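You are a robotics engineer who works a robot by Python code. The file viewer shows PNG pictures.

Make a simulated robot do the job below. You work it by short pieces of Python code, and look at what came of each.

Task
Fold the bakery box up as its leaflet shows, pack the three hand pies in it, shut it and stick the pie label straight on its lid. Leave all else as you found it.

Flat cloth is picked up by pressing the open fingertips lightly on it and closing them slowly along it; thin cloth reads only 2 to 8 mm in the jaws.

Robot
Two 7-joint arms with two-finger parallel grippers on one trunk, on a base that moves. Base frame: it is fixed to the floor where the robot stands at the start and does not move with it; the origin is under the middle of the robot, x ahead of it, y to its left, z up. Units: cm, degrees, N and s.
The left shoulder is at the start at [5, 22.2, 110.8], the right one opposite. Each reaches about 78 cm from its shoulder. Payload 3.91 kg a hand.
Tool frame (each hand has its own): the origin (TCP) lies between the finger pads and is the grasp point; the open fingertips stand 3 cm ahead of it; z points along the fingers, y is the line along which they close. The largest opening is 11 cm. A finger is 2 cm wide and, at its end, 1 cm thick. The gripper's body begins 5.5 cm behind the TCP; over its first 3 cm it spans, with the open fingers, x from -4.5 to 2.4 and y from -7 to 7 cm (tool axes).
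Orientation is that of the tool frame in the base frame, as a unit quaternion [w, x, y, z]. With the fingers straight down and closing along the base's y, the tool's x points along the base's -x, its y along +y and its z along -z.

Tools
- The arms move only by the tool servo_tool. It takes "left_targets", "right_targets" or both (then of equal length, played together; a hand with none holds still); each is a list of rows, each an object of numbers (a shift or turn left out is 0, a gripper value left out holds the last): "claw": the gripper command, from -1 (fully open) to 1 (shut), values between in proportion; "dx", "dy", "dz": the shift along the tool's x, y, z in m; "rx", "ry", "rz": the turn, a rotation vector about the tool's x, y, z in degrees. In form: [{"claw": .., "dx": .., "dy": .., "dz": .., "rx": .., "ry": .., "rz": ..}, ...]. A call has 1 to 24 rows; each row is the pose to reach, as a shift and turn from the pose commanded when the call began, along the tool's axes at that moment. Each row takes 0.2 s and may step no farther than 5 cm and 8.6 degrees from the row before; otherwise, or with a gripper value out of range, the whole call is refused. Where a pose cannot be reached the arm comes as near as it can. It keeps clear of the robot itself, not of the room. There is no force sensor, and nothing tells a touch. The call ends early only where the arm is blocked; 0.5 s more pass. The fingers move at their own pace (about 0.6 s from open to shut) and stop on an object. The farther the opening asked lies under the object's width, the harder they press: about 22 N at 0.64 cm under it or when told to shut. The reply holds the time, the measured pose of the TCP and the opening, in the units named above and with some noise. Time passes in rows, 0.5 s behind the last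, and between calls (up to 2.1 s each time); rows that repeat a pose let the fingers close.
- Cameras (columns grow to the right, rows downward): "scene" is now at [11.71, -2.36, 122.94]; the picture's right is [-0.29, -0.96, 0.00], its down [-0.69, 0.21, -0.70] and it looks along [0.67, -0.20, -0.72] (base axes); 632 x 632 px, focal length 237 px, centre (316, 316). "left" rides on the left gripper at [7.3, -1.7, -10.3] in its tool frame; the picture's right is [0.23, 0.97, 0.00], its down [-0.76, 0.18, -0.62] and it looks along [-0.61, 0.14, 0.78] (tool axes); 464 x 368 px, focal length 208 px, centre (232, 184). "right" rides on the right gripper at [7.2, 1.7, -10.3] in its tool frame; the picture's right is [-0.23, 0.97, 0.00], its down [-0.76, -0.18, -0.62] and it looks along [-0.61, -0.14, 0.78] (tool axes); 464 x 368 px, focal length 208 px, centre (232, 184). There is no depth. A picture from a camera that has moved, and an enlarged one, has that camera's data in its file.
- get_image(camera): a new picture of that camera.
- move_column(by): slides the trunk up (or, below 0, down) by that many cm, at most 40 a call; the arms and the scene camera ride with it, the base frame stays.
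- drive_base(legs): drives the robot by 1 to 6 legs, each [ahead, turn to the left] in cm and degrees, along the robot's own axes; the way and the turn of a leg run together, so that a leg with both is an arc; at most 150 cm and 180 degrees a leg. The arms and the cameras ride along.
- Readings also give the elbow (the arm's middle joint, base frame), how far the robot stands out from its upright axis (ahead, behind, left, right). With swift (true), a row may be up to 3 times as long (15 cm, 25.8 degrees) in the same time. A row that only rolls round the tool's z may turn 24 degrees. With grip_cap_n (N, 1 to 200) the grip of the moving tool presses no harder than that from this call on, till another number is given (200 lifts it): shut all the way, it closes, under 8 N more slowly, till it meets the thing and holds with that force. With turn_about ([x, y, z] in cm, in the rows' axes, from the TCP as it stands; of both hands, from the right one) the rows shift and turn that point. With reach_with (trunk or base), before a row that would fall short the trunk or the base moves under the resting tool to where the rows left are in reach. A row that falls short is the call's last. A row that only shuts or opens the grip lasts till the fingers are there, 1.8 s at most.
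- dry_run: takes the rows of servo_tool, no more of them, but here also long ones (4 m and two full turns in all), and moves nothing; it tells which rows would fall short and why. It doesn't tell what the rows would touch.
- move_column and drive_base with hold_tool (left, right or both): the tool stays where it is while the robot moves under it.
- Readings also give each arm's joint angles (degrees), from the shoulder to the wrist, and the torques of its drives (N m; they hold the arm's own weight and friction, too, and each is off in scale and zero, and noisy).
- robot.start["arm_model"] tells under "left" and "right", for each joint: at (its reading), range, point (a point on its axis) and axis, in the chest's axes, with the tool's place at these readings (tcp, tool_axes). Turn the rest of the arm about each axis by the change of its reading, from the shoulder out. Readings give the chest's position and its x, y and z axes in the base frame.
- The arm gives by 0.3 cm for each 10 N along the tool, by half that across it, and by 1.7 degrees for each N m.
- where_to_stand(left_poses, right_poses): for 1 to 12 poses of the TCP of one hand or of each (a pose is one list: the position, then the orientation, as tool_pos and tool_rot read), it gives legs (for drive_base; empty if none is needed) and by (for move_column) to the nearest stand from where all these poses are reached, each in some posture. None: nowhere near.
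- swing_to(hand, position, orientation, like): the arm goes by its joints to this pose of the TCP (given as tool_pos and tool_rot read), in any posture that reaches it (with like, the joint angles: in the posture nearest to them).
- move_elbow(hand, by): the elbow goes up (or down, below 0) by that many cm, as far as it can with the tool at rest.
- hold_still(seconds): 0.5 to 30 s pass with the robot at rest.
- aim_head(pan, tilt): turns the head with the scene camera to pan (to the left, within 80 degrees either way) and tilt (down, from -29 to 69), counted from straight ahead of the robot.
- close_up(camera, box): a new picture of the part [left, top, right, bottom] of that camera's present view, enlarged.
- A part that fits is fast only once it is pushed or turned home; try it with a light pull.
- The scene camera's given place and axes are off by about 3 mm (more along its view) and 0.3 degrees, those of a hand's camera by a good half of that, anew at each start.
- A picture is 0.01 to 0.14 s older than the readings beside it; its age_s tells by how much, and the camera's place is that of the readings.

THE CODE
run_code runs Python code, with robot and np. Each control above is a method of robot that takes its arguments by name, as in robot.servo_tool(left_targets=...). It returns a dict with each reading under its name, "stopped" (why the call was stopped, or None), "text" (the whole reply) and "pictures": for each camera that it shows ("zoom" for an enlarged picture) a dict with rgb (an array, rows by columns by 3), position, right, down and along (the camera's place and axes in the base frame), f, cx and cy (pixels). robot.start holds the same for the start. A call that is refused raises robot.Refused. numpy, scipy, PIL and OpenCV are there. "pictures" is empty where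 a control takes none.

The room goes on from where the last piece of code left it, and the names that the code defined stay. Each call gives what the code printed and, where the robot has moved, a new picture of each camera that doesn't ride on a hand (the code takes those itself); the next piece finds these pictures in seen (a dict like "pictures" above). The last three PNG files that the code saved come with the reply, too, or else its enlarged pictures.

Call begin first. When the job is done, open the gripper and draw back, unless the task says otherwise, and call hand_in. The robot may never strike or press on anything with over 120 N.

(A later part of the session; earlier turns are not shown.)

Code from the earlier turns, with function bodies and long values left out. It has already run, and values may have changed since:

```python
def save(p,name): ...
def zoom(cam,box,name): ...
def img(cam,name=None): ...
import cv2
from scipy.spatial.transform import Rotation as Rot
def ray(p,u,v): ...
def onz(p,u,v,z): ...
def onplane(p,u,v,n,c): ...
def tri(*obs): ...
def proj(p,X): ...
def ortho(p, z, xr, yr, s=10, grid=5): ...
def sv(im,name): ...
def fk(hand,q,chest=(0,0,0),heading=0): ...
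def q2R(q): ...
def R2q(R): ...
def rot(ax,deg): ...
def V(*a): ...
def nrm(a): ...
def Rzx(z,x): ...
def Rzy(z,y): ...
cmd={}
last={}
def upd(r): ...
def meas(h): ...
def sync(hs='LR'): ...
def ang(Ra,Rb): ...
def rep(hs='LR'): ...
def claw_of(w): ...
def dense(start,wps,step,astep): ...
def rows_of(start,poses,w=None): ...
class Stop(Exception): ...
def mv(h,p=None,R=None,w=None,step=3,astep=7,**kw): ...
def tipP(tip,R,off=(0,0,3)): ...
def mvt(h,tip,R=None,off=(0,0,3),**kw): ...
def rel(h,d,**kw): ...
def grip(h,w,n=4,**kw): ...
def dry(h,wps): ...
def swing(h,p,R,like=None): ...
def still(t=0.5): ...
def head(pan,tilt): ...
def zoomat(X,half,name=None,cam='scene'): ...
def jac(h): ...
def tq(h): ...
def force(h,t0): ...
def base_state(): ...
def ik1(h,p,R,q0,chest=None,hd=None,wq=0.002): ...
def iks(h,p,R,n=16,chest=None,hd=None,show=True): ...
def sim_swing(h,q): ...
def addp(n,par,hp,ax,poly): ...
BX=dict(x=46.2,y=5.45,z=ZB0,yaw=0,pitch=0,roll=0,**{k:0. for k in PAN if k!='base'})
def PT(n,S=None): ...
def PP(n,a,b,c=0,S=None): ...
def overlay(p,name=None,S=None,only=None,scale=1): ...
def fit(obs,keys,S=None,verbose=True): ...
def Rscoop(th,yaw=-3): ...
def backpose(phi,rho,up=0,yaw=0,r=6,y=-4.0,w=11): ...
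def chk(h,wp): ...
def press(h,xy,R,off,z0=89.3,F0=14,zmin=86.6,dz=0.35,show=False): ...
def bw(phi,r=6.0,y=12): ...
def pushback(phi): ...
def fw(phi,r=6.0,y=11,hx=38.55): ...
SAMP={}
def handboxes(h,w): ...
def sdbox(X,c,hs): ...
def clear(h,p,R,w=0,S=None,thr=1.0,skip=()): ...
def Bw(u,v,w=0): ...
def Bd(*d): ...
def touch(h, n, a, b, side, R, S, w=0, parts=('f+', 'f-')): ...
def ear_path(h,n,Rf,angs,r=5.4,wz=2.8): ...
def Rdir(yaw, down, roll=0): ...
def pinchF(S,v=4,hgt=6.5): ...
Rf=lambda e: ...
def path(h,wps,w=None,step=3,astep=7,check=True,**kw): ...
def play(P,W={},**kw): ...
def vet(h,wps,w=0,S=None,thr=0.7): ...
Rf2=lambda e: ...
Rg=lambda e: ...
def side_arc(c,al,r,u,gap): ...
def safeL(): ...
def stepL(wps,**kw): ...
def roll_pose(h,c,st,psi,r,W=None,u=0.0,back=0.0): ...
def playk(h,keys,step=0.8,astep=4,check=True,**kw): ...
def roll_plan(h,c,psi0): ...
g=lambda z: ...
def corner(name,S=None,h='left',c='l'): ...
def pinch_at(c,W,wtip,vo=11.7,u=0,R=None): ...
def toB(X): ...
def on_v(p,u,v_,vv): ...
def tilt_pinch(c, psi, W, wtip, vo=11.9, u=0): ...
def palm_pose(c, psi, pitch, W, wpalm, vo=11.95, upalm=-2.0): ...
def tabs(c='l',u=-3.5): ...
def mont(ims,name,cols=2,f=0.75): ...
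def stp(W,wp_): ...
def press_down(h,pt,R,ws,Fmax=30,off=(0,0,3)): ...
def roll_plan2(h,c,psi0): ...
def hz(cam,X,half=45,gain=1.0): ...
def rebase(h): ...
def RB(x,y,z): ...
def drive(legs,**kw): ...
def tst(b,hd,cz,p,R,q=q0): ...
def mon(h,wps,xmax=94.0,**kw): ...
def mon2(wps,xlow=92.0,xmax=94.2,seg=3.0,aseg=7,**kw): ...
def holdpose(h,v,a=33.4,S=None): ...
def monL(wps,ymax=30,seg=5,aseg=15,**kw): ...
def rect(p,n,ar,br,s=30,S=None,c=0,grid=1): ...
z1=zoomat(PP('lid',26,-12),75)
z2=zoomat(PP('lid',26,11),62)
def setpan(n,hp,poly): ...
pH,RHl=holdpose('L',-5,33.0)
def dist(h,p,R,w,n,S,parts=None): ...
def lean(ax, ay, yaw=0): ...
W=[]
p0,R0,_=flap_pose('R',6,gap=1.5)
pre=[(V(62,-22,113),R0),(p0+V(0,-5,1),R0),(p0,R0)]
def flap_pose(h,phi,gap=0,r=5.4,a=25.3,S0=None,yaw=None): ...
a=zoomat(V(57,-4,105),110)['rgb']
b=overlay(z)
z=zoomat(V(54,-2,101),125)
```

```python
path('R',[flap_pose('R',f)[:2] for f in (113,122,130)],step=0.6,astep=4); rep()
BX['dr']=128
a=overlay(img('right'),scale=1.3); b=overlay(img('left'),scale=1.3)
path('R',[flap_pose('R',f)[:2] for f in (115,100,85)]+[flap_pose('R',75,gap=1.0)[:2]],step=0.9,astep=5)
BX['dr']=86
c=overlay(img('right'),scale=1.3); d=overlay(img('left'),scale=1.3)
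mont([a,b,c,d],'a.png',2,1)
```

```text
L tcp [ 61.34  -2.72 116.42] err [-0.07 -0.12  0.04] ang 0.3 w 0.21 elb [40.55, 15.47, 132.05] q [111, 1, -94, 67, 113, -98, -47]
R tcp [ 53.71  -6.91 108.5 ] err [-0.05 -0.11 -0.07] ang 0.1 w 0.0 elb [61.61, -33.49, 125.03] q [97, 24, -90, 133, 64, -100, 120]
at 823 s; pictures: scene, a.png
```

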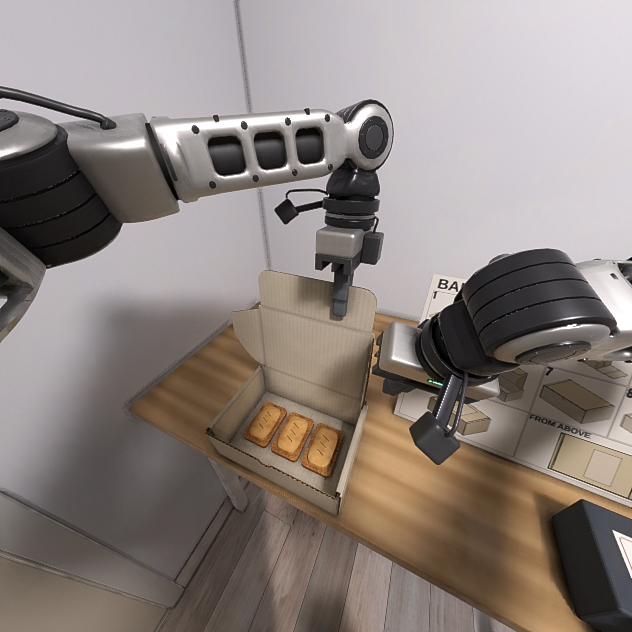

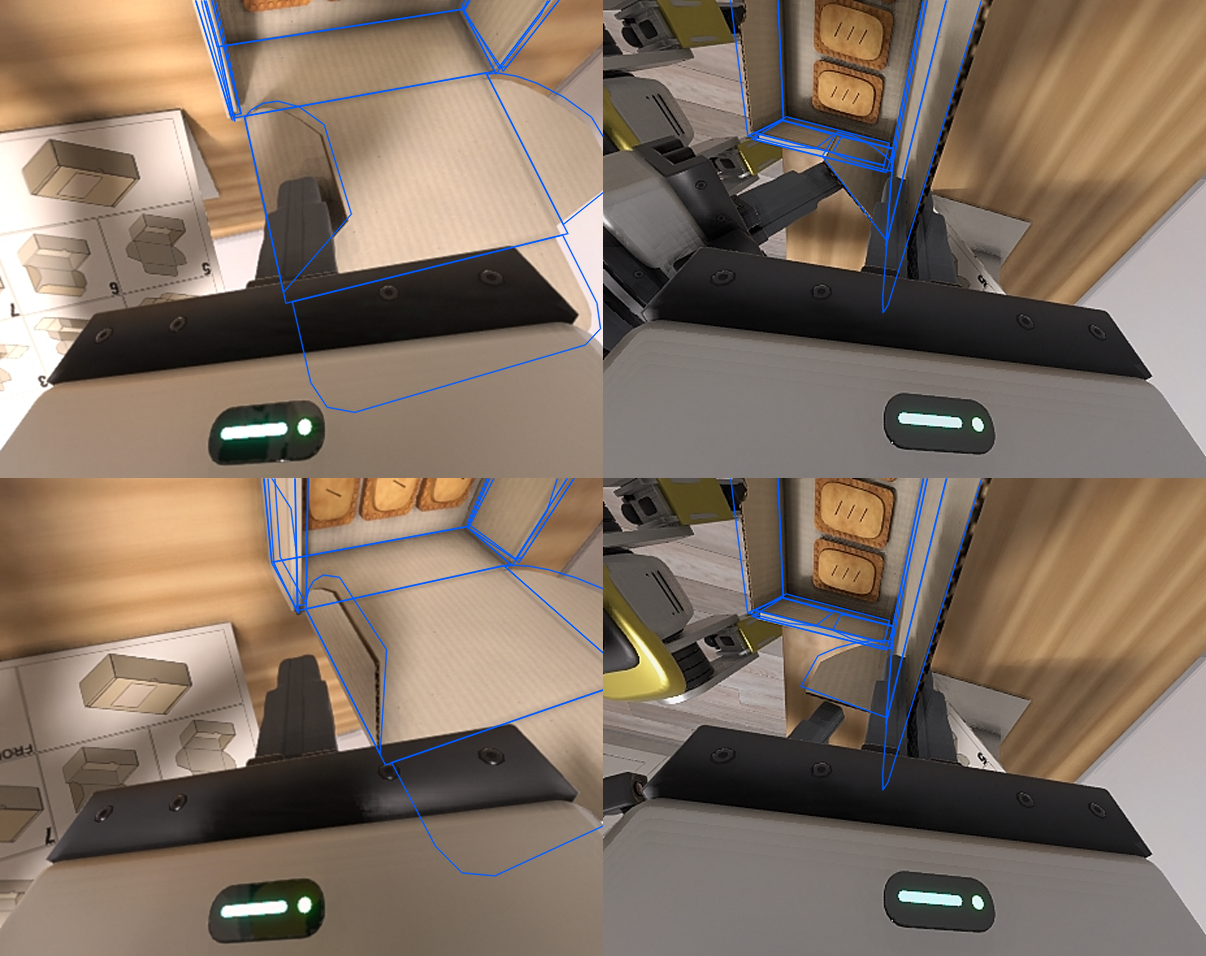

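```python
mv('R',V(51,-17,111),lean(-15,-18,10),step=1.5); rep('R')
BX['dr']=84
z1=zoomat(PP('dr',22,-14),60); z2=hz('right',PP('dr',20,-14),80); z3=hz('left',PP('dr',22,-14),70)
a=overlay(z1,only=['dr','Pr','Ir','lid']); b=overlay(z2,only=['dr','Pr','Ir','lid']); c=overlay(z3,only=['dr','Pr','Ir','lid'])
sv(a,'a.png'); mont([b,c,z2['rgb'],z3['rgb']],'b.png',2,1.2); save(z1,'c.png')
```

```text
Traceback (most recent call last):
  File "code181", line 1, in <module>
    mv('R',V(51,-17,111),lean(-15,-18,10),step=1.5); rep('R')
    ~~^^^^^^^^^^^^^^^^^^^^^^^^^^^^^^^^^^^^^^^^^^^^^
  File "code13", line 62, in mv
    def mv(h,p=None,R=None,w=None,step=3,astep=7,**kw): return path(h,[(p,R)],w,step,astep,**kw)
                                                               ~~~~^^^^^^^^^^^^^^^^^^^^^^^^^^^^^
  File "code68", line 7, in path
    if 'every row is in reach' not in t: raise Stop('dry: '+t)
                                         ^^^^^^^^^^^^^^^^^^^^^
Stop: dry: right hand would fall short: row 3, 4 (row 3: joint 4 at its end (1 is at the shoulder); short by 1.6 cm and 1.0 degrees; the last pose is in reach with the trunk moved by -5.0 cm; with reach_with the robot looks for a place from which the rows are in reach)
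at 823 s; pictures: scene
```

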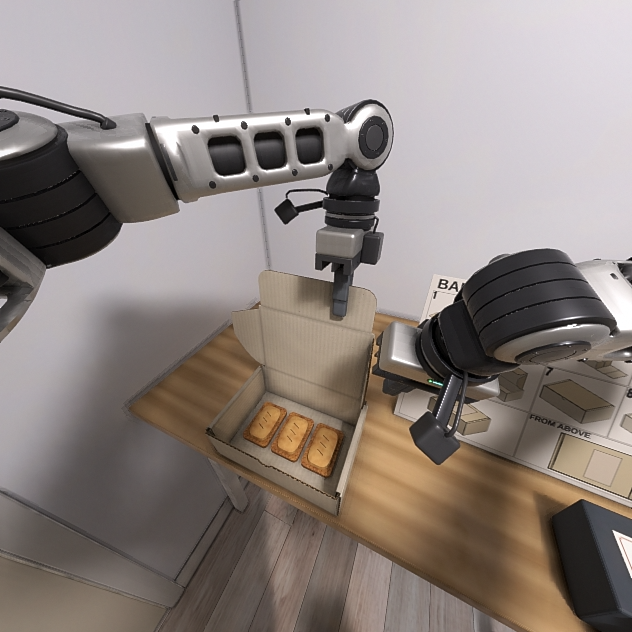

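```python
mv('R',V(56,-19,112),lean(-2,-10,10),step=1.5); rep('R')
BX['dr']=84
z1=zoomat(PP('dr',22,-14),60); z2=hz('right',PP('dr',20,-14),80); z3=hz('left',PP('dr',22,-14),70)
a=overlay(z1,only=['dr','Pr','Ir','lid']); b=overlay(z2,only=['dr','Pr','Ir','lid']); c=overlay(z3,only=['dr','Pr','Ir','lid'])
sv(a,'a.png'); mont([b,c,z2['rgb'],z3['rgb']],'b.png',2,1.2); save(z1,'c.png')
```

```text
R tcp [ 56.01 -18.96 111.89] err [ 0.01  0.04 -0.11] ang 0.3 w 0.0 elb [57.27, -50.68, 124.16] q [97, 58, -76, 130, 102, -92, 88]
at 824 s; pictures: scene, a.png, b.png, c.png
```

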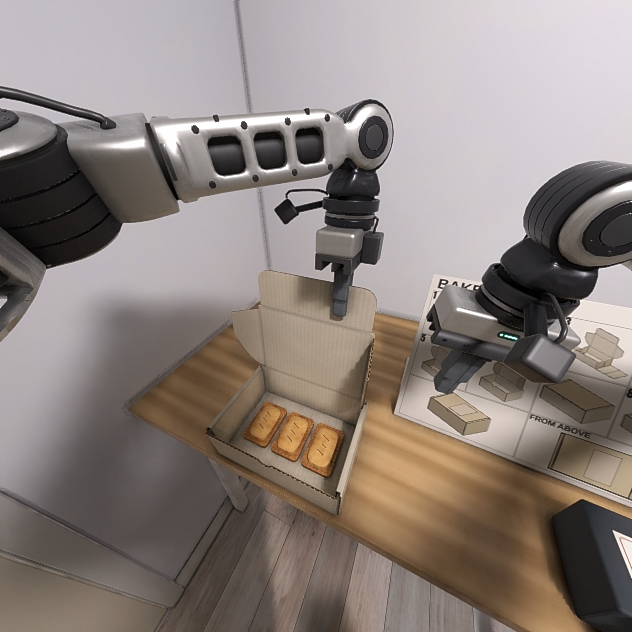

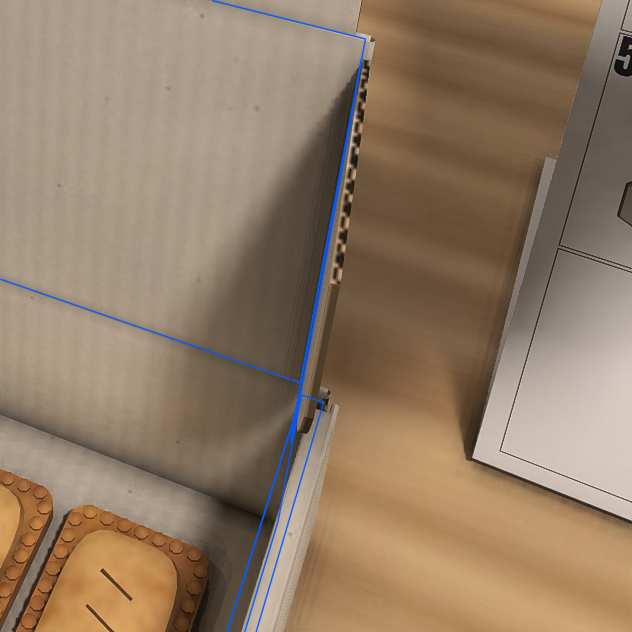

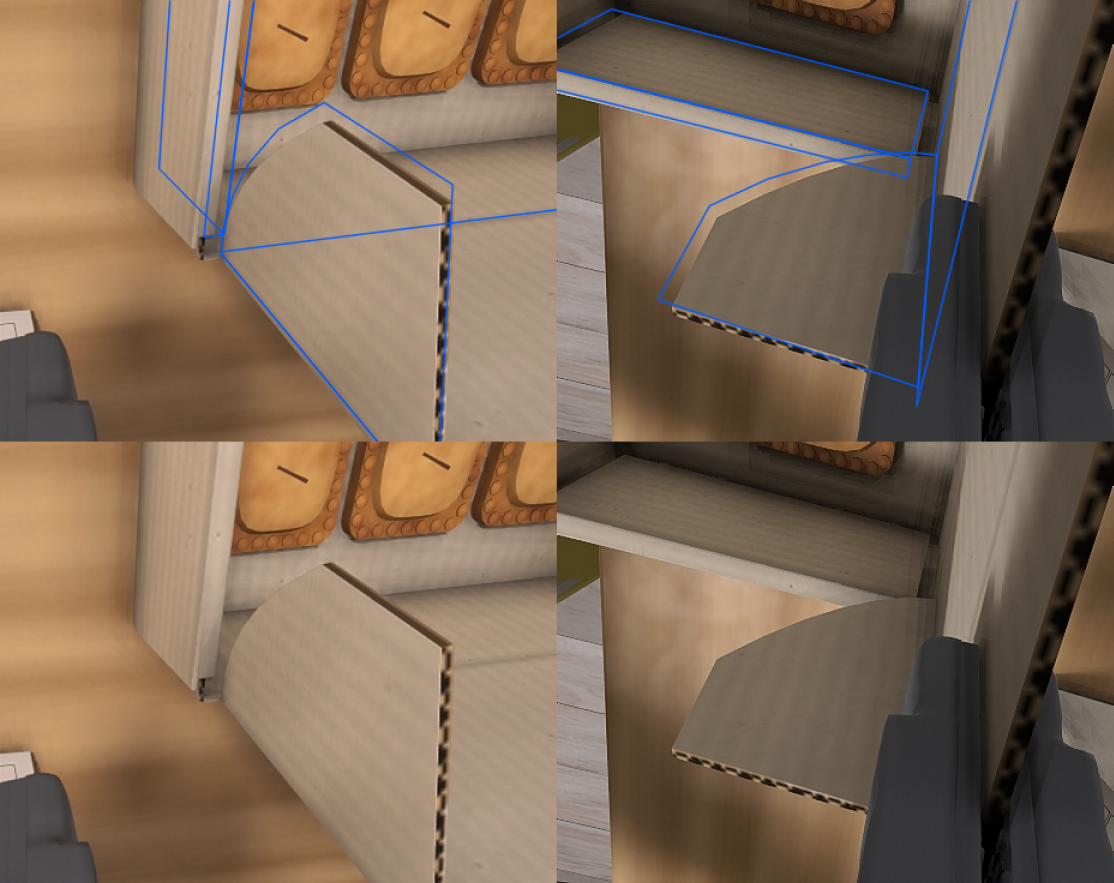

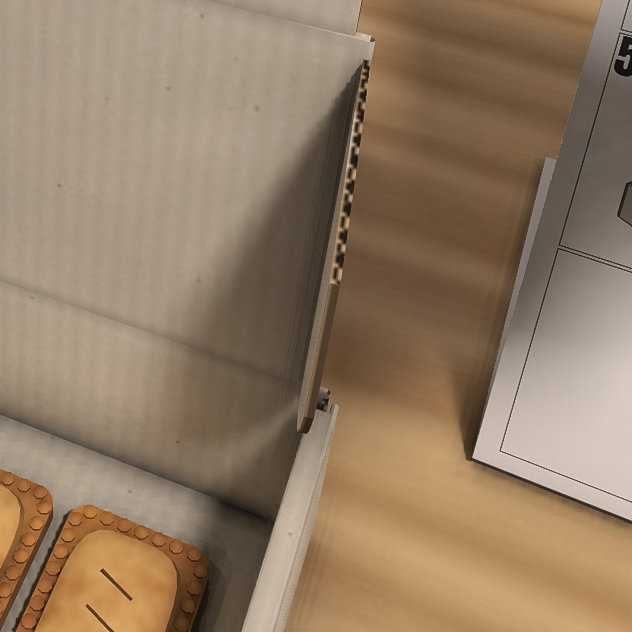

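```python
BX['dr']=83
grip('L',4.5); mv('L',pH+RHl@V(0,0,-8),RHl,step=1.5); rep('L')
W=[]
for phi in (0,20,35,50,65,80,95,110,120,130):
    p,R,S=flap_pose('L',phi); W.append((p,R)); print(phi,p,'d %.2f'%dist('L',p,R,0,'dl',S),clear('L',p,R,0,S,thr=1.5,skip=[(c,'dl') for c in('f+','f-','f+up','f-up')]))
p0,R0,_=flap_pose('L',0,gap=1.5)
preL=[(V(60,12,125),Rdir(-50,90)),(V(62,21,120),lean(5,4,-10)),(p0+V(0,0.5,6),R0),(p0,R0)]
print(vet('L',preL,0,thr=1.0))
chk('L',preL+W[::2]+W[-1:])
pH,RHr=holdpose('R',4,33.0)
preR=[(V(58,-15,123),Rdir(50,88)),(pH+RHr@V(0,0,-7.5),RHr),(pH,RHr)]
chk('R',preR)
```

```text
L tcp [ 61.96  -2.77 124.45] err [-0.07 -0.17  0.1 ] ang 0.2 w 4.49 elb [40.18, 12.08, 135.47] q [118, -4, -90, 52, 116, -108, -53]
0 [ 62.36  19.21 108.53] d 0.07 []
20 [ 60.28  19.69 108.64] d -0.06 []
35 [ 58.62  19.62 108.7 ] d 0.02 []
50 [ 56.98  19.05 108.75] d -0.05 []
65 [ 55.47  17.92 108.79] d 0.02 []
80 [ 54.32  16.42 108.77] d 0.05 []
95 [ 53.65  15.05 108.72] d 0.00 []
110 [ 53.44  13.6  108.68] d 0.19 []
120 [ 53.51  12.6  108.63] d 0.07 []
130 [ 53.76  11.6  108.57] d 0.02 []
True
every row is in reach
[ 120.   19.  -96.   66.  115. -105.  -24.] 0.0 elb [ 34.  23. 136.] wrist [ 60.  12. 144.] cam [ 54.  16. 135.]
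[ 114.   20. -103.   50.  115. -106.   -3.] 0.0 elb [ 36.  24. 133.] wrist [ 64.  22. 139.] cam [ 56.  21. 131.]
[ 106.   15. -102.   40.  117. -105.   -6.] 0.0 elb [ 38.  22. 129.] wrist [ 67.  23. 133.] cam [ 58.  21. 126.]
[ 101.   17. -104.   47.  116.  -98.   -4.] 0.0 elb [ 38.  23. 127.] wrist [ 67.  22. 127.] cam [ 58.  21. 120.]
[ 102.   21. -104.   55.  116.  -97.   -1.] 0.0 elb [ 37.  25. 127.] wrist [ 65.  22. 127.] cam [ 57.  21. 120.]
[ 102.   39. -100.   78.  116.  -83.    4.] 0.0 elb [ 29.  31. 126.] wrist [ 58.  25. 127.] cam [ 51.  22. 118.]
[103.  52. -98.  99. 110. -70.  12.] 0.0 elb [ 24.  34. 126.] wrist [ 51.  24. 126.] cam [ 46.  20. 117.]
[103.  58. -98. 116.  96. -59.  24.] 0.0 elb [ 20.  35. 125.] wrist [ 45.  20. 125.] cam [ 43.  17. 114.]
[103.  57. -99. 122.  86. -56.  35.] 0.0 elb [ 21.  35. 125.] wrist [ 44.  17. 124.] cam [ 42.  14. 114.]
[103.  56. -99. 124.  81. -56.  40.] 0.0 elb [ 22.  34. 125.] wrist [ 44.  16. 124.] cam [ 42.  13. 113.]
right hand would fall short: row 2, 3 (row 2: the arm would meet the other arm; short by 15.1 cm and 28.0 degrees; no clear posture reaches the last pose from here; it does with the base 20.0 cm ahead and 0.0 to the left; with reach_with the robot looks for a place from which the rows are in reach)
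[ 108.   38.  -70.  106.  112. -113.   49.] 0.0 elb [ 60. -41. 130.] wrist [ 58. -16. 142.] cam [ 52. -20. 133.]
[ 111.   -8.  -78.   40.  102. -112.  -13.] 0.0 elb [ 55. -19. 132.] wrist [ 63.   6. 143.] cam [ 61.  -1. 134.]
[ 102.   -2.  -80.   56.  100. -105.   -6.] 0.0 elb [ 57. -21. 128.] wrist [ 63.   6. 135.] cam [ 61.  -1. 127.]
at 827 s; pictures: scene
```

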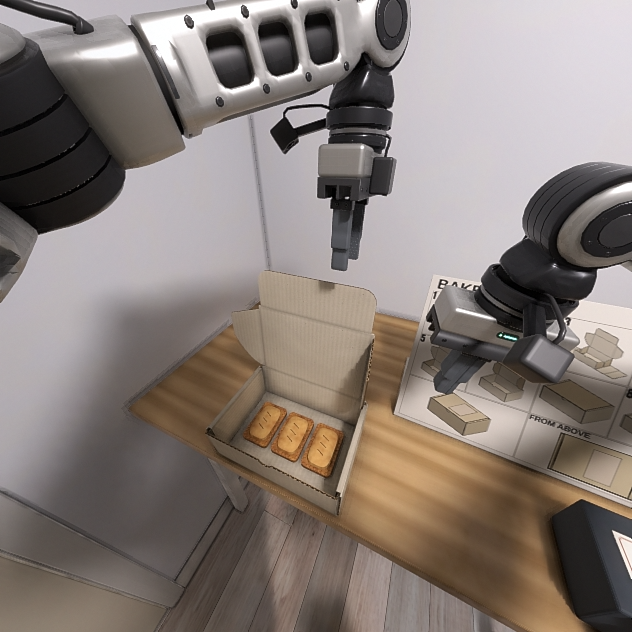

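```python
def flap_pose(h,phi,gap=0,r=5.3,a=25.3,S0=None,yaw=None):
    n='dl' if h=='L' else 'dr'; sg=1 if h=='L' else -1
    S=dict(BX if S0 is None else S0); S[n]=phi
    if h=='R': ax=np.interp(phi,[0,45,90,135],[9,-6,-26,-34]); ay=sg*np.interp(phi,[0,45,90,135],[10,20,18,14])
    else: ax=np.interp(phi,[0,45,90,135],[9,0,-13,-24]); ay=np.interp(phi,[0,45,90,135],[8,12,9,4])
    R=lean(ax,ay,(-10*sg) if yaw is None else yaw); p=touch(h,n,a,sg*(10.9+r),-1,R,S)
    return p-PT(n,S)[0][:,2]*gap,R,S
q=np.array([140,15,-135,50,116,-90,-5.])
pH,RHr=holdpose('R',3,33.0)
def handdist(h1,p1,R1,w1,h2,p2,R2,w2):
    m=99
    for c,cc,hs in handboxes(h1,w1):
        g=np.array([cc+hs*V(a,b,d) for a in(-1,0,1) for b in(-1,0,1) for d in(-1,-.5,0,.5,1)])@R1.T+p1
        X=(g-p2)@R2
        for c2,cc2,hs2 in handboxes(h2,w2): m=min(m,sdbox(X,cc2,hs2).min())
    return m
for phi in (0,20,35,50,65,80,95,110,120,132):
    p,R,S=flap_pose('L',phi); q,e,pts=ik1('L',p,R,q)
    print(phi,p,'d %.2f'%dist('L',p,R,0,'dl',S),clear('L',p,R,0,S,thr=1.5,skip=[(c,'dl') for c in('f+','f-','f+up','f-up')]),q.round(0),round(e,2),pts[3].round(0),pts[5].round(0),'hh %.1f'%handdist('L',p,R,0,'R',pH,RHr,0.3))
```

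```text
0 [ 62.36  19.01 108.54] d 0.09 [('body', 'tuck', 1.4)] [ 113.   16. -128.   56.  135.  -87.   -6.] 0.0 [ 37.  23. 131.] [ 65.  22. 127.] hh 5.0
20 [ 60.45  19.36 108.68] d -0.02 [('body', 'tuck', 1.5)] [ 116.   23. -128.   67.  134.  -81.   -3.] 0.0 [ 34.  25. 133.] [ 62.  23. 127.] hh 5.6
35 [ 58.91  19.2  108.79] d -0.03 [] [ 119.   28. -128.   76.  133.  -76.   -1.] 0.0 [ 32.  27. 133.] [ 60.  23. 127.] hh 5.7
50 [ 57.38  18.59 108.89] d -0.02 [] [ 122.   33. -128.   84.  131.  -71.    2.] 0.0 [ 29.  28. 134.] [ 57.  22. 127.] hh 5.2
65 [ 56.    17.47 108.97] d -0.14 [] [ 125.   36. -129.   94.  127.  -65.    7.] 0.0 [ 27.  29. 135.] [ 54.  21. 128.] hh 4.1
80 [ 54.94  16.   109.01] d -0.12 [] [ 129.   38. -131.  102.  122.  -59.   13.] 0.0 [ 26.  29. 136.] [ 52.  19. 127.] hh 3.8
95 [ 54.32  14.75 109.01] d 0.03 [] [ 131.   39. -132.  108.  118.  -53.   19.] 0.0 [ 25.  29. 136.] [ 50.  17. 127.] hh 3.5
110 [ 54.01  13.34 108.98] d 0.14 [] [ 134.   38. -133.  113.  112.  -49.   26.] 0.0 [ 25.  29. 137.] [ 48.  15. 127.] hh 3.7
120 [ 54.01  12.35 108.93] d 0.19 [] [ 135.   36. -134.  116.  108.  -46.   32.] 0.0 [ 25.  28. 138.] [ 47.  14. 127.] hh 3.7
132 [ 54.26  11.16 108.85] d 0.10 [] [ 136.   34. -135.  118.  103.  -43.   39.] 0.0 [ 25.  27. 139.] [ 47.  12. 126.] hh 4.0
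at 827 s; pictures: none, as the robot has not moved
```

```python
p0,R0,_=flap_pose('L',0,gap=1.5)
preL=[(V(60,12,125),Rdir(-50,90)),(V(62,22,120),lean(5,4,-10)),(p0+V(0,2.5,5),R0),(p0+V(0,1.5,0),R0)]
monL(preL[:2]); grip('L',0)
print(vet('L',preL[2:],0,thr=1.0)); monL(preL[2:])
r=upd(robot.move_elbow(hand='left',by=5)); print(r['stopped']); rep('L')
pH,RHr=holdpose('R',4,33.0)
preR=[(V(56,-17,118),Rdir(35,86)),(V(58,-9,124),Rdir(70,88)),(pH+RHr@V(0,0,-7.5),RHr),(pH,RHr)]
print(vet('R',preR[:3],4.5,thr=1.5))
chk('R',preR)
```

```text
L at [ 62.  22. 120.] elb [ 35.74  24.05 132.38]
True
L at [ 63.9  20.5 108.4] elb [ 37.64  23.61 126.74]
None
L tcp [ 63.81  20.36 108.36] err [-0.04 -0.15 -0.07] ang 0.2 w 0.0 elb [38.26, 20.75, 131.6] q [113, 11, -137, 47, 143, -87, -13]
True
every row is in reach
[ 105.   45.  -73.  121.  110. -106.   68.] 0.0 elb [ 60. -45. 128.] wrist [ 55. -18. 137.] cam [ 49. -20. 128.]
[ 108.   27.  -71.   96.  109. -113.   30.] 0.0 elb [ 61. -35. 130.] wrist [ 58. -10. 143.] cam [ 54. -16. 134.]
[ 110.   -7.  -77.   42.  101. -112.  -13.] 0.0 elb [ 55. -19. 132.] wrist [ 63.   6. 143.] cam [ 61.  -1. 134.]
[ 102.   -2.  -80.   57.   99. -105.   -6.] 0.0 elb [ 58. -21. 128.] wrist [ 63.   6. 135.] cam [ 61.  -1. 127.]
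at 837 s; pictures: scene
```

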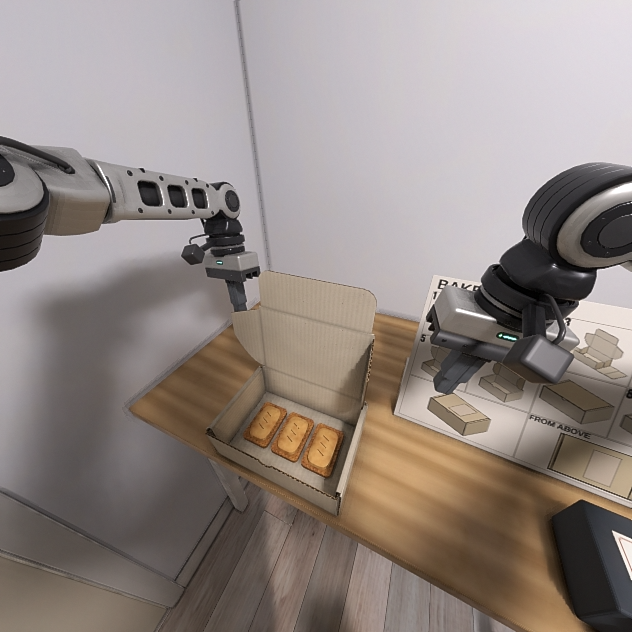

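```python
path('R',preR[:3],w=4.5,step=2); rep('R')
overlay(img('right'),'r.png',scale=1.6); overlay(img('left'),'l.png',scale=1.6)
```

```text
R tcp [ 62.05   6.4  123.93] err [0.06 0.   0.08] ang 0.5 w 4.54 elb [54.5, -19.16, 133.13] q [113, -7, -85, 40, 109, -110, -14]
at 841 s; pictures: scene, r.png, l.png
```

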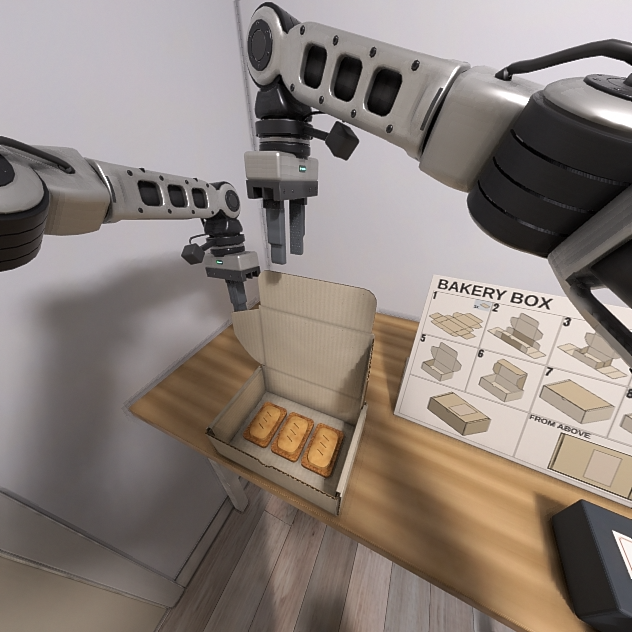

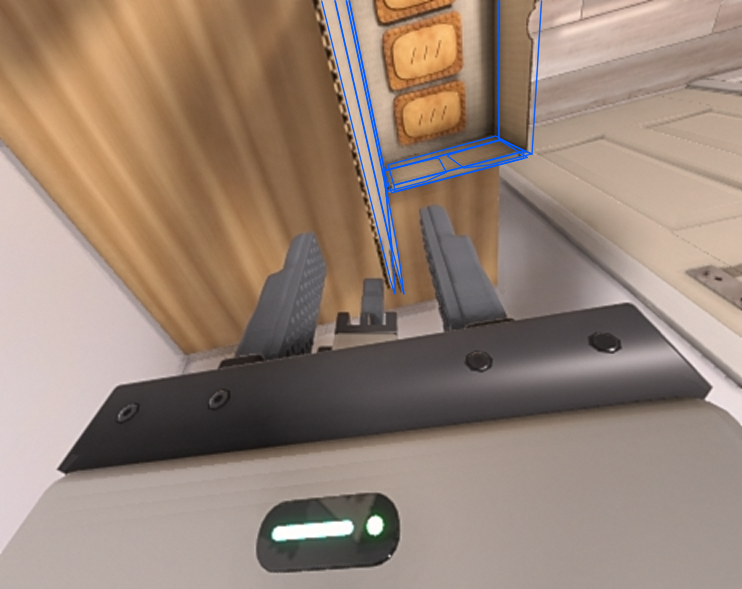

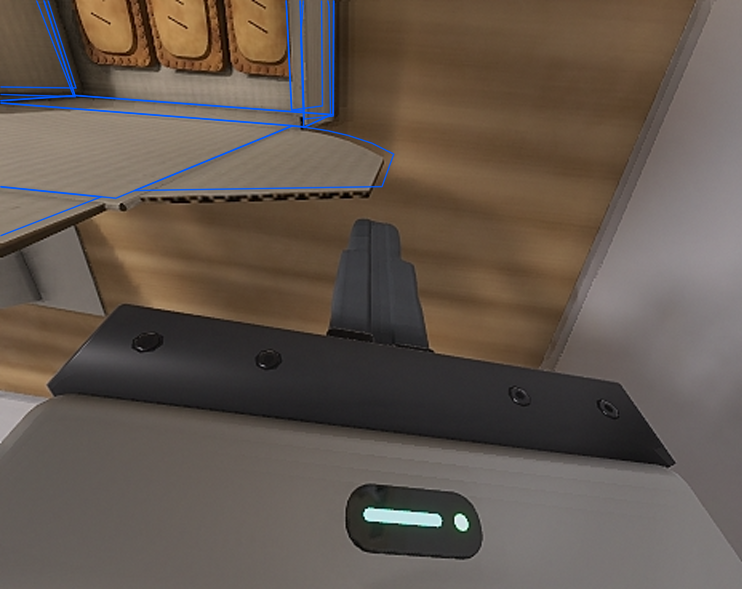

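```python
mv('R',pH+V(0.1,0,0),RHr,step=1.2); grip('R',2.0,n=2); grip('R',0,n=5,grip_cap_n=20); rep('R')
BX['y']=2.2
fpL=lambda f,gap=0: flap_pose('L',f,gap=gap,r=5.1)[:2]
dry('L',[fpL(0,1.0)]+[fpL(f) for f in (0,15,30,45,60,75,90,105,120,134)])
overlay(img('left'),'l.png',scale=1.6)
```

```text
R tcp [ 61.42   6.46 116.38] err [-0.09  0.06  0.  ] ang 0.3 w 0.21 elb [57.19, -21.28, 129.79] q [106, -2, -88, 56, 107, -101, -7]
every row is in reach
at 847 s; pictures: scene, l.png
```

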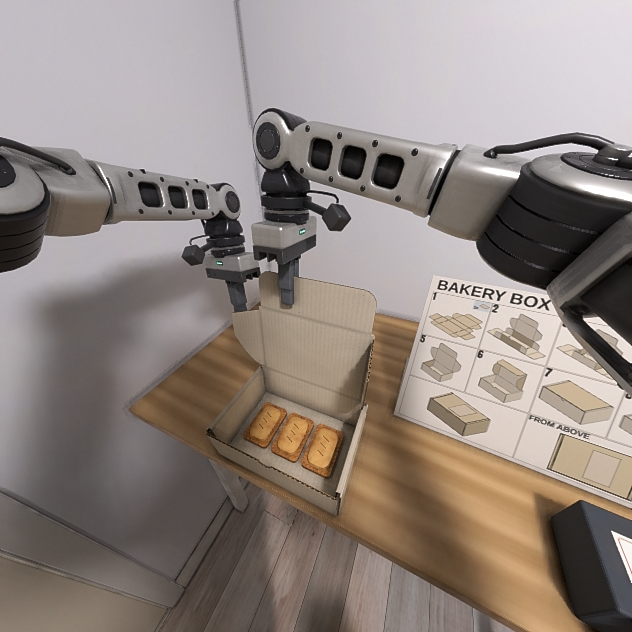

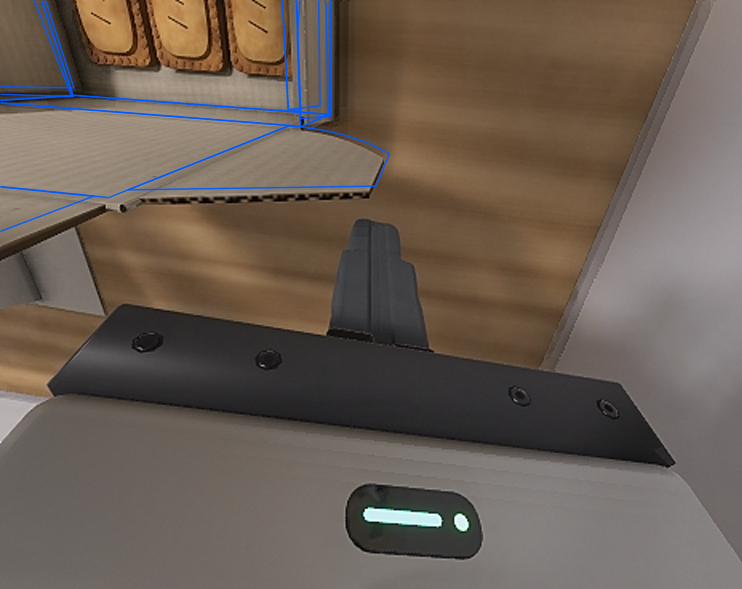

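```python
def stepsL(poses,yl=28.0,ymax=30.5,step=0.7,astep=4,**kw):
    for p,R in poses:
        mv('L',p,R,step=step,astep=astep,**kw); e=np.array(last['left_elbow'])
        if e[1]>yl:
            r=upd(robot.move_elbow(hand='left',by=2.5))
            if r['stopped']: print('elbow',r['stopped'])
        e2=np.array(last['left_elbow']); print(np.round(p,1),'err',meas('L')[0]-cmd['L'][0],e.round(1),'->',e2.round(1))
        if e2[1]>ymax: raise Stop('left elbow')
stepsL([fpL(0,1.0)]+[fpL(f) for f in (0,15,30,45,60,75,90)])
rep(); BX['dl']=88
z=zoomat(V(54,4,101),125); overlay(z,'a.png'); overlay(img('left'),'l.png',scale=1.5)
```

```text
[ 63.4  18.6 108.5] err [-0.06 -0.16 -0.16] [ 37.6  21.3 131.5] -> [ 37.6  21.3 131.5]
[ 62.4  18.6 108.5] err [ 0.04 -0.21 -0.05] [ 37.   22.6 131.6] -> [ 37.   22.6 131.6]
[ 61.   18.9 108.6] err [-0.04 -0.19  0.11] [ 34.3  25.3 132. ] -> [ 34.3  25.3 132. ]
[ 59.5  18.9 108.7] err [ 0.22 -0.15 -0.04] [ 32.5  27.2 131.9] -> [ 32.5  27.2 131.9]
[ 58.   18.5 108.8] err [ 0.21 -0.08  0.1 ] [ 30.3  28.7 132.2] -> [ 30.5  27.5 134.2]
[ 56.6  17.6 108.9] err [ 0.05 -0.29  0.05] [ 28.3  29.  133.9] -> [ 28.6  27.5 136.2]
[ 55.4  16.3 109. ] err [ 0.06 -0.28 -0.08] [ 26.8  28.7 136.2] -> [ 26.9  27.2 138.2]
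[ 54.7  15.  109. ] err [ 0.09 -0.14 -0.07] [ 25.8  27.7 138.3] -> [ 25.8  27.7 138.3]
L tcp [ 54.78  14.85 108.93] err [ 0.09 -0.14 -0.07] ang 0.6 w 0.0 elb [25.81, 27.67, 138.32] q [134, 35, -138, 106, 125, -50, 14]
R tcp [ 61.39   6.39 116.36] err [-0.12 -0.01 -0.02] ang 0.5 w 0.23 elb [57.26, -21.37, 129.84] q [106, -1, -88, 56, 107, -101, -7]
at 857 s; pictures: scene, a.png, l.png
```

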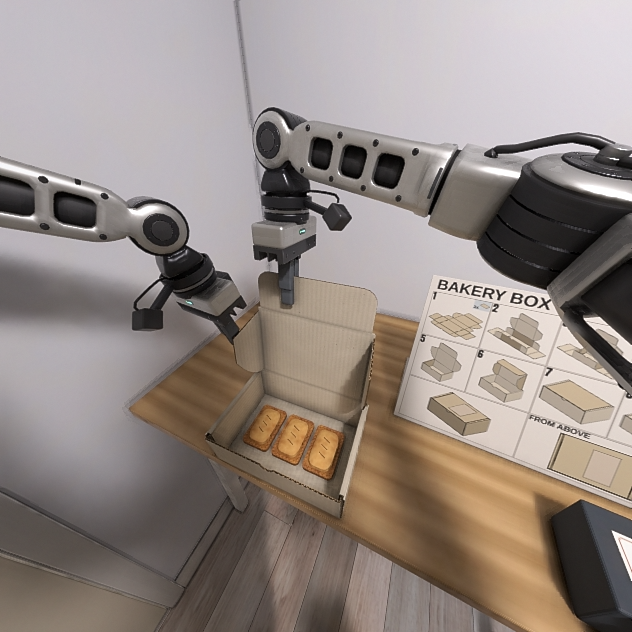

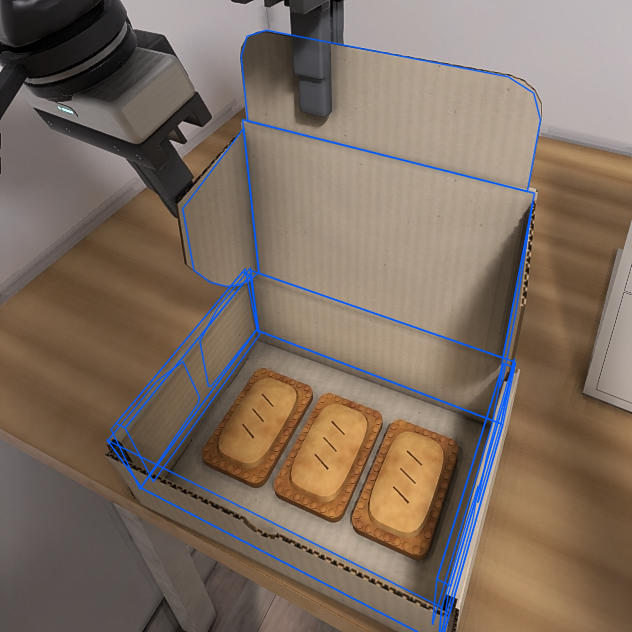

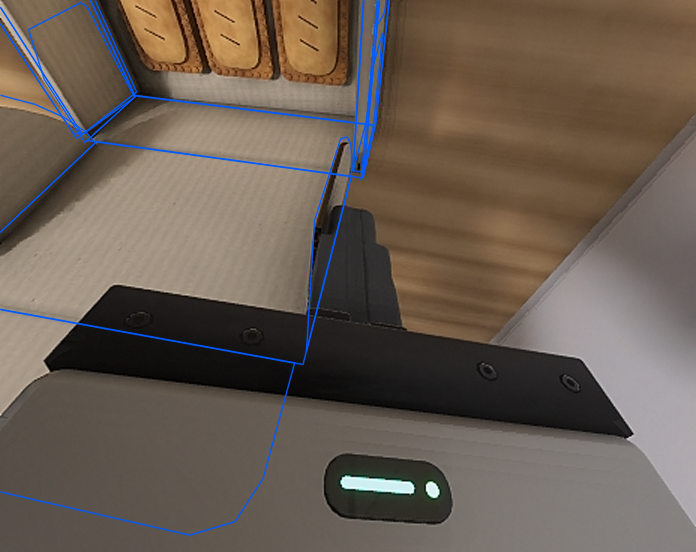

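```python
stepsL([fpL(f) for f in (105,120,132)]); rep()
BX['dl']=128
a=overlay(img('left'),scale=1.3)
stepsL([fpL(f) for f in (115,98)]+[fpL(84,0.6),fpL(76,1.5)],step=0.9,astep=5)
BX['dl']=84
z2=hz('left',PP('dl',20,14),80); b=cv2.resize(overlay(z2,only=['dl','Pl','Il','lid']),(a.shape[1],a.shape[0]))
mont([a,b],'b.png',2,1)
z=zoomat(V(54,4,101),125); overlay(z,'a.png')
```

```text
[ 54.3  13.7 109. ] err [ 0.   -0.3  -0.07] [ 25.2  27.8 138.3] -> [ 25.2  27.8 138.3]
[ 54.2  12.2 108.9] err [-0.01 -0.11 -0.16] [ 25.4  28.  137.9] -> [ 25.4  28.  137.9]
[ 54.4  11.1 108.8] err [-0.08 -0.26 -0.15] [ 25.4  28.3 137.9] -> [ 25.6  26.1 139.9]
L tcp [ 54.32  10.84 108.69] err [-0.08 -0.26 -0.15] ang 0.2 w 0.0 elb [25.62, 26.06, 139.9] q [139, 31, -139, 119, 105, -38, 38]
R tcp [ 61.47   6.35 116.36] err [-0.04 -0.05 -0.02] ang 0.2 w 0.23 elb [57.29, -21.21, 129.65] q [106, -1, -88, 56, 107, -101, -7]
[ 54.2  12.7 108.9] err [-0.12 -0.32 -0.18] [ 25.   28.4 137.9] -> [ 25.3  25.8 140.4]
[ 54.4  14.3 109. ] err [-0.13 -0.25 -0.05] [ 25.   27.7 138.4] -> [ 25.   27.7 138.4]
[ 55.  16. 109.] err [ 0.03 -0.18 -0.03] [ 25.8  29.5 135.9] -> [ 26.1  27.8 138.2]
[ 55.7  17.6 109. ] err [ 0.1  -0.28  0.03] [ 26.4  28.5 136.5] -> [ 26.8  26.6 139. ]
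at 866 s; pictures: scene, b.png, a.png
```

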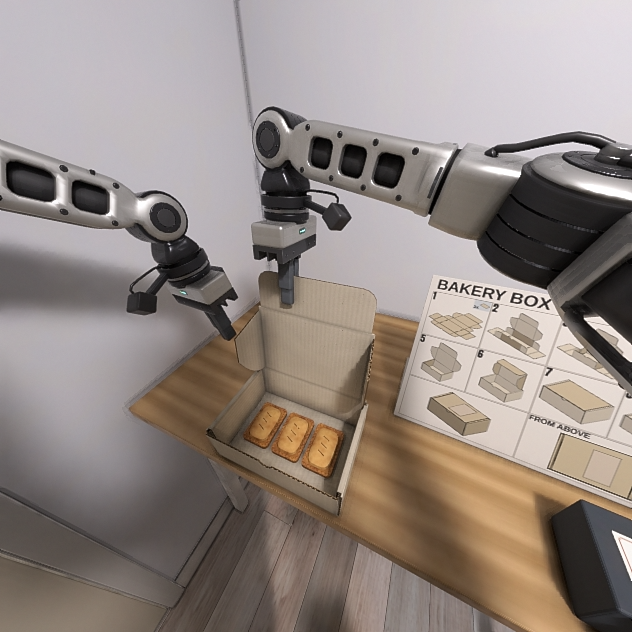

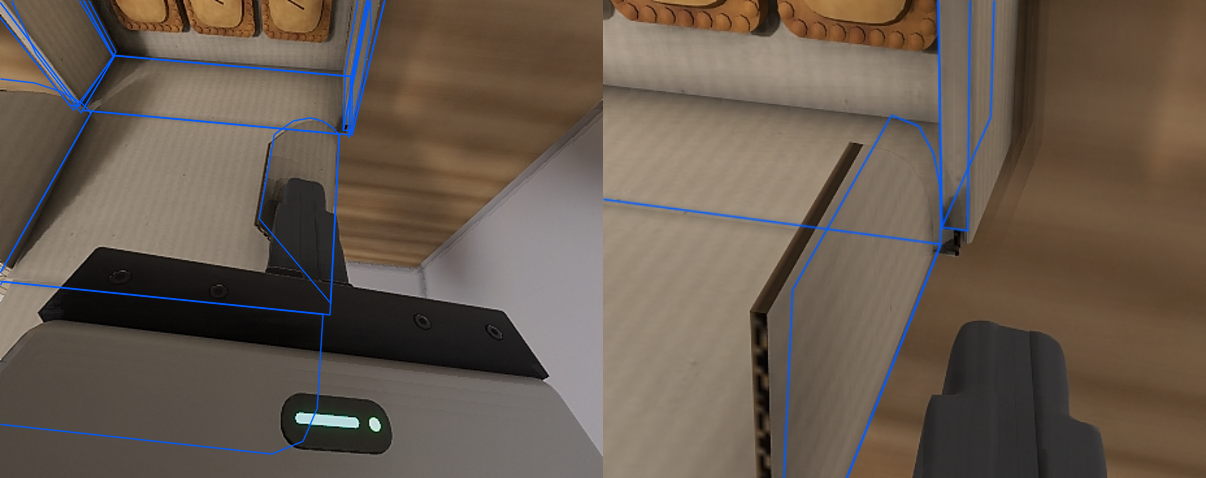

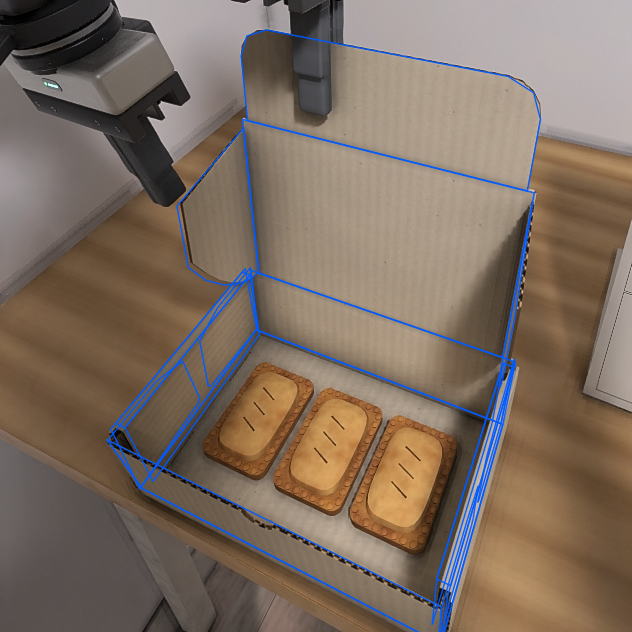

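```python
BX['dl']=88
Rs=lean(7,38,-90); ps=touch('L','B',11.3,10.6,-1,Rs,BX); print(ps, ps+Rs[:,2]*3, clear('L',ps,Rs,0,thr=1.5))
wpL=[(V(59,21,108),lean(0,12,-30)),(V(62.5,22,103),lean(5,25,-70)),(ps+V(1.5,3,1.5),Rs),(ps+V(1.0,0,0),Rs)]
print(vet('L',wpL,0,thr=0.8)); chk('L',wpL+[(ps,Rs)])
pC,RC=cmd['R']; CR=PP('tuck',30.75,4,-0.15)+V(0.1,0,0); print('crease',CR)
def tuckpose(t):
    Q=rot('y',-t); return CR+Q@(pC-CR),Q@RC
for t in (0,50,100):
    S=dict(BX,tuck=t); p,R=tuckpose(t); print(t,p,holdpose('R',4,33,S)[0],clear('R',p,R,0.3,S,thr=1.2,skip=[(c,'tuck') for c in('f+','f-','f+up','f-up')]))
chk('R',[tuckpose(t) for t in range(15,106,15)])
```

```text
[60.97 14.64 94.01] [60.68 12.8  91.66] [('f+', 'B', 1.0), ('f+up', 'B', 1.1), ('f-', 'B', 0.0), ('f-up', 'B', -0.3), ('f-up', 'lid', 1.1), ('block', 'lid', 1.3), ('f+', 'eBl', 1.2), ('f+up', 'eBl', 1.2), ('f-', 'eBl', 0.2), ('f-up', 'eBl', -0.2), ('f-up', 'dl', 1.1), ('block', 'dl', 1.1), ('f+', 'Sl', 1.4), ('f-', 'Sl', 0.4), ('f-up', 'Sl', 0.2), ('f-up', 'Pl', 1.3), ('f-', 'Il', 0.9), ('f-up', 'Il', 0.8)]
  near [61.97 14.64 94.01] [('f-up', 'B', 0.7)]
False
every row is in reach
[ 122.   27. -137.   76.  140.  -70.  -28.] 0.0 elb [ 31.  26. 135.] wrist [ 59.  25. 127.] cam [ 52.  25. 118.]
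[ 102.   22. -126.   48.  144.  -84.  -80.] 0.0 elb [ 36.  26. 126.] wrist [ 64.  30. 120.] cam [ 59.  32. 110.]
[  88.   20. -118.   41.  149.  -83. -105.] 0.0 elb [ 37.  25. 120.] wrist [ 64.  29. 110.] cam [62. 30. 99.]
[  88.   21. -119.   49.  148.  -76. -101.] 0.0 elb [ 37.  25. 120.] wrist [ 64.  26. 109.] cam [61. 27. 98.]
[  89.   23. -119.   54.  148.  -74. -100.] 0.0 elb [ 36.  26. 120.] wrist [ 63.  26. 109.] cam [60. 27. 98.]
crease [ 61.11   6.2  111.14]
0 [ 61.51   6.4  116.38] [ 61.41   6.2  116.38] []
50 [ 57.36   6.4  114.81] [ 57.21   6.2  114.93] []
100 [ 55.89   6.4  110.63] [ 55.62   6.2  110.79] []
right hand would fall short: row 7 (row 7: joint 2, 6 at its end (1 is at the shoulder); short by 1.4 cm and 16.0 degrees; another posture of the arm reaches the last pose; with reach_with the robot looks for a place from which the rows are in reach)
[110.   0. -91.  71.  98. -96.   3.] 0.0 elb [ 57. -22. 132.] wrist [ 57.   6. 135.] cam [ 57.  -1. 126.]
[113.  -1. -95.  82.  89. -94.  14.] 0.0 elb [ 56. -22. 133.] wrist [ 51.   6. 133.] cam [ 53.  -1. 124.]
[ 116.   -5. -100.   90.   80.  -96.   25.] 0.0 elb [ 55. -20. 134.] wrist [ 45.   6. 130.] cam [ 50.  -1. 122.]
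[ 118.  -11. -107.   95.   71.  -99.   35.] 0.0 elb [ 53. -18. 135.] wrist [ 41.   6. 125.] cam [ 47.  -1. 119.]
[ 119.  -18. -114.   96.   64. -105.   44.] 0.0 elb [ 50. -15. 134.] wrist [ 38.   6. 119.] cam [ 46.  -1. 115.]
[ 113.  -21. -120.   98.   51. -113.   47.] 1.16 elb [ 51. -14. 131.] wrist [ 38.   5. 114.] cam [ 45.  -1. 111.]
[ 111.  -21. -127.  100.   41. -113.   48.] 4.18 elb [ 51. -14. 130.] wrist [ 39.   3. 110.] cam [ 46.  -1. 107.]
at 866 s; pictures: scene
```

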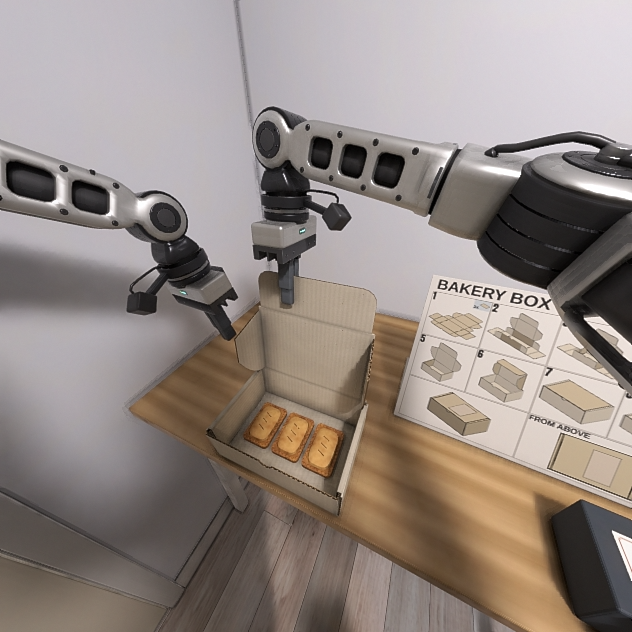

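```python
def holdpose2(v,inc,a=33.2,S=None):
    p,R=holdpose('R',v,a,S); tip=p+R[:,2]*3; n=PT('tuck',S)[0][:,2]
    for sgn in (1,-1):
        R2=Rot.from_rotvec(n*np.radians(inc)*sgn).as_matrix()@R
        if (-R2[:,2])[1]<=1e-6: return tipP(tip,R2),R2
for v,inc in ((-5,15),(-4,25)):
    q=np.array(last['right_joint angles']); print(v,inc)
    for t in (0,20,40,60,80,95,108):
        S=dict(BX,tuck=t); p,R=holdpose2(v,inc,S=S); q,e,pts=ik1('R',p,R,q)
        print(' ',t,q.round(0),round(e,2),pts[3].round(0),pts[5].round(0),clear('R',p,R,0.3,S,thr=1.0,skip=[(c,'tuck') for c in('f+','f-','f+up','f-up')]))
```

```text
-5 15
  0 [102.  29. -81.  94. 106. -89.   2.] 0.0 [ 61. -36. 128.] [ 63.  -8. 135.] []
  20 [107.  29. -85. 110.  90. -87.  13.] 0.0 [ 61. -36. 130.] [ 55.  -8. 134.] []
  40 [110.  24. -90. 122.  72. -91.  26.] 0.0 [ 60. -34. 131.] [ 47.  -8. 131.] []
  60 [ 112.   15. -100.  130.   54. -101.   39.] 0.0 [ 59. -30. 132.] [ 41.  -8. 125.] []
  80 [ 115.    1. -116.  132.   42. -113.   51.] 0.0 [ 57. -23. 133.] [ 38.  -8. 117.] []
  95 [ 125.  -19. -132.  128.   48. -113.   71.] 0.0 [ 49. -16. 136.] [ 37.  -8. 111.] []
  108 [ 124.  -21. -138.  127.   43. -113.   71.] 3.01 [ 49. -15. 136.] [ 39.  -9. 109.] []
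-4 25
  0 [ 98.  34. -78. 100. 104. -80.   2.] 0.0 [ 61. -39. 126.] [ 63. -11. 133.] []
  20 [103.  34. -82. 115.  85. -79.  13.] 0.0 [ 61. -39. 128.] [ 55. -11. 133.] []
  40 [105.  30. -87. 127.  65. -85.  24.] 0.0 [ 61. -37. 129.] [ 48. -11. 129.] []
  60 [107.  22. -98. 135.  43. -96.  34.] 0.0 [ 61. -33. 129.] [ 42. -11. 124.] []
  80 [ 107.   11. -113.  136.   24. -111.   40.] 0.0 [ 60. -27. 129.] [ 39. -11. 117.] []
  95 [ 122.  -12. -134.  133.   31. -113.   66.] 0.0 [ 52. -18. 136.] [ 38. -11. 111.] []
  108 [ 124.  -21. -143.  130.   32. -113.   70.] 2.02 [ 49. -15. 136.] [ 40. -11. 108.] []
at 866 s; pictures: none, as the robot has not moved
```

```python
for b,hd in (((15,-18.2),0),((13,-19),3)):
  ch=V(b[0],b[1],121.5)
  for v,inc in ((-5,18),):
    q=np.array(last['right_joint angles']); print(b,hd,v,inc)
    for t in (0,20,40,60,80,95,110):
        S=dict(BX,tuck=t); p,R=holdpose2(v,inc,S=S); q,e,pts=ik1('R',p,R,q,ch,hd)
        print(' ',t,q.round(0),round(e,2),pts[3].round(0),pts[5].round(0))
  q=np.array(last['left_joint angles'])
  for p,R in [cmd['L']]+wpL+[(ps,Rs)]:
    q,e,pts=ik1('L',p,R,q,ch,hd); print('  L',q.round(0),round(e,2),pts[3].round(0),pts[5].round(0))
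```

```text
(15, -18.2) 0 -5 18
  0 [102.  -9. -81.  52. 107. -89. -25.] 0.0 [ 48. -34. 128.] [ 63. -10. 134.]
  20 [105.  -2. -85.  78.  92. -77. -10.] 0.0 [ 49. -37. 129.] [ 55. -10. 134.]
  40 [108.   0. -90.  96.  70. -74.   6.] 0.0 [ 48. -38. 131.] [ 47. -10. 130.]
  60 [109.  -3. -98. 108.  47. -79.  21.] 0.0 [ 48. -37. 131.] [ 42. -10. 124.]
  80 [ 108.  -10. -110.  112.   25.  -90.   33.] 0.0 [ 48. -34. 130.] [ 38. -10. 117.]
  95 [ 107.  -16. -120.  110.   12. -100.   38.] 0.0 [ 47. -30. 129.] [ 37. -10. 111.]
  110 [ 100.  -21. -130.  103.   -2. -109.   38.] 0.0 [ 47. -28. 125.] [ 38. -10. 105.]
  L [ 148.   74. -145.  109.  108.  -75.   16.] 0.0 [ 26.  32. 128.] [ 53.  21. 127.]
  L [ 134.   65. -140.   89.  119.  -79.  -17.] 0.0 [ 31.  30. 130.] [ 59.  25. 127.]
  L [ 111.   59. -129.   67.  134.  -81.  -74.] 0.0 [ 36.  29. 126.] [ 64.  30. 120.]
  L [  94.   57. -121.   62.  145.  -76. -102.] 0.0 [ 38.  28. 122.] [ 64.  29. 110.]
  L [  93.   57. -122.   68.  145.  -70.  -99.] 0.0 [ 38.  28. 121.] [ 64.  26. 109.]
  L [  94.   59. -122.   72.  144.  -69.  -98.] 0.0 [ 37.  29. 122.] [ 63.  26. 109.]
(13, -19) 3 -5 18
  0 [102.  -9. -82.  47. 107. -89. -28.] 0.0 [ 47. -33. 128.] [ 63. -10. 134.]
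  20 [105.  -0. -85.  75.  92. -77. -12.] 0.0 [ 48. -37. 129.] [ 55. -10. 134.]
  40 [107.   2. -91.  93.  70. -73.   4.] 0.0 [ 48. -38. 130.] [ 47. -10. 130.]
  60 [108.  -0. -99. 105.  46. -78.  20.] 0.0 [ 47. -37. 130.] [ 42. -10. 124.]
  80 [ 107.   -7. -110.  110.   24.  -89.   31.] 0.0 [ 47. -34. 129.] [ 38. -10. 117.]
  95 [ 105.  -13. -121.  108.   11.  -98.   37.] 0.0 [ 47. -31. 128.] [ 37. -10. 111.]
  110 [ 102.  -20. -132.  101.    1. -107.   40.] 0.0 [ 46. -28. 126.] [ 38. -10. 105.]
  L [ 141.   63. -145.  101.  116.  -68.   11.] 0.0 [ 26.  30. 132.] [ 53.  21. 127.]
  L [ 128.   56. -138.   79.  125.  -77.  -23.] 0.0 [ 31.  28. 131.] [ 59.  25. 127.]
  L [ 105.   49. -126.   53.  137.  -85.  -78.] 0.0 [ 36.  26. 126.] [ 64.  30. 120.]
  L [  89.   47. -117.   48.  147.  -82. -105.] 0.0 [ 37.  25. 120.] [ 64.  29. 110.]
  L [  89.   47. -118.   55.  146.  -76. -102.] 0.0 [ 37.  25. 120.] [ 64.  26. 109.]
  L [  89.   50. -118.   59.  145.  -74. -101.] 0.0 [ 36.  26. 120.] [ 63.  26. 109.]
at 866 s; pictures: none, as the robot has not moved
```

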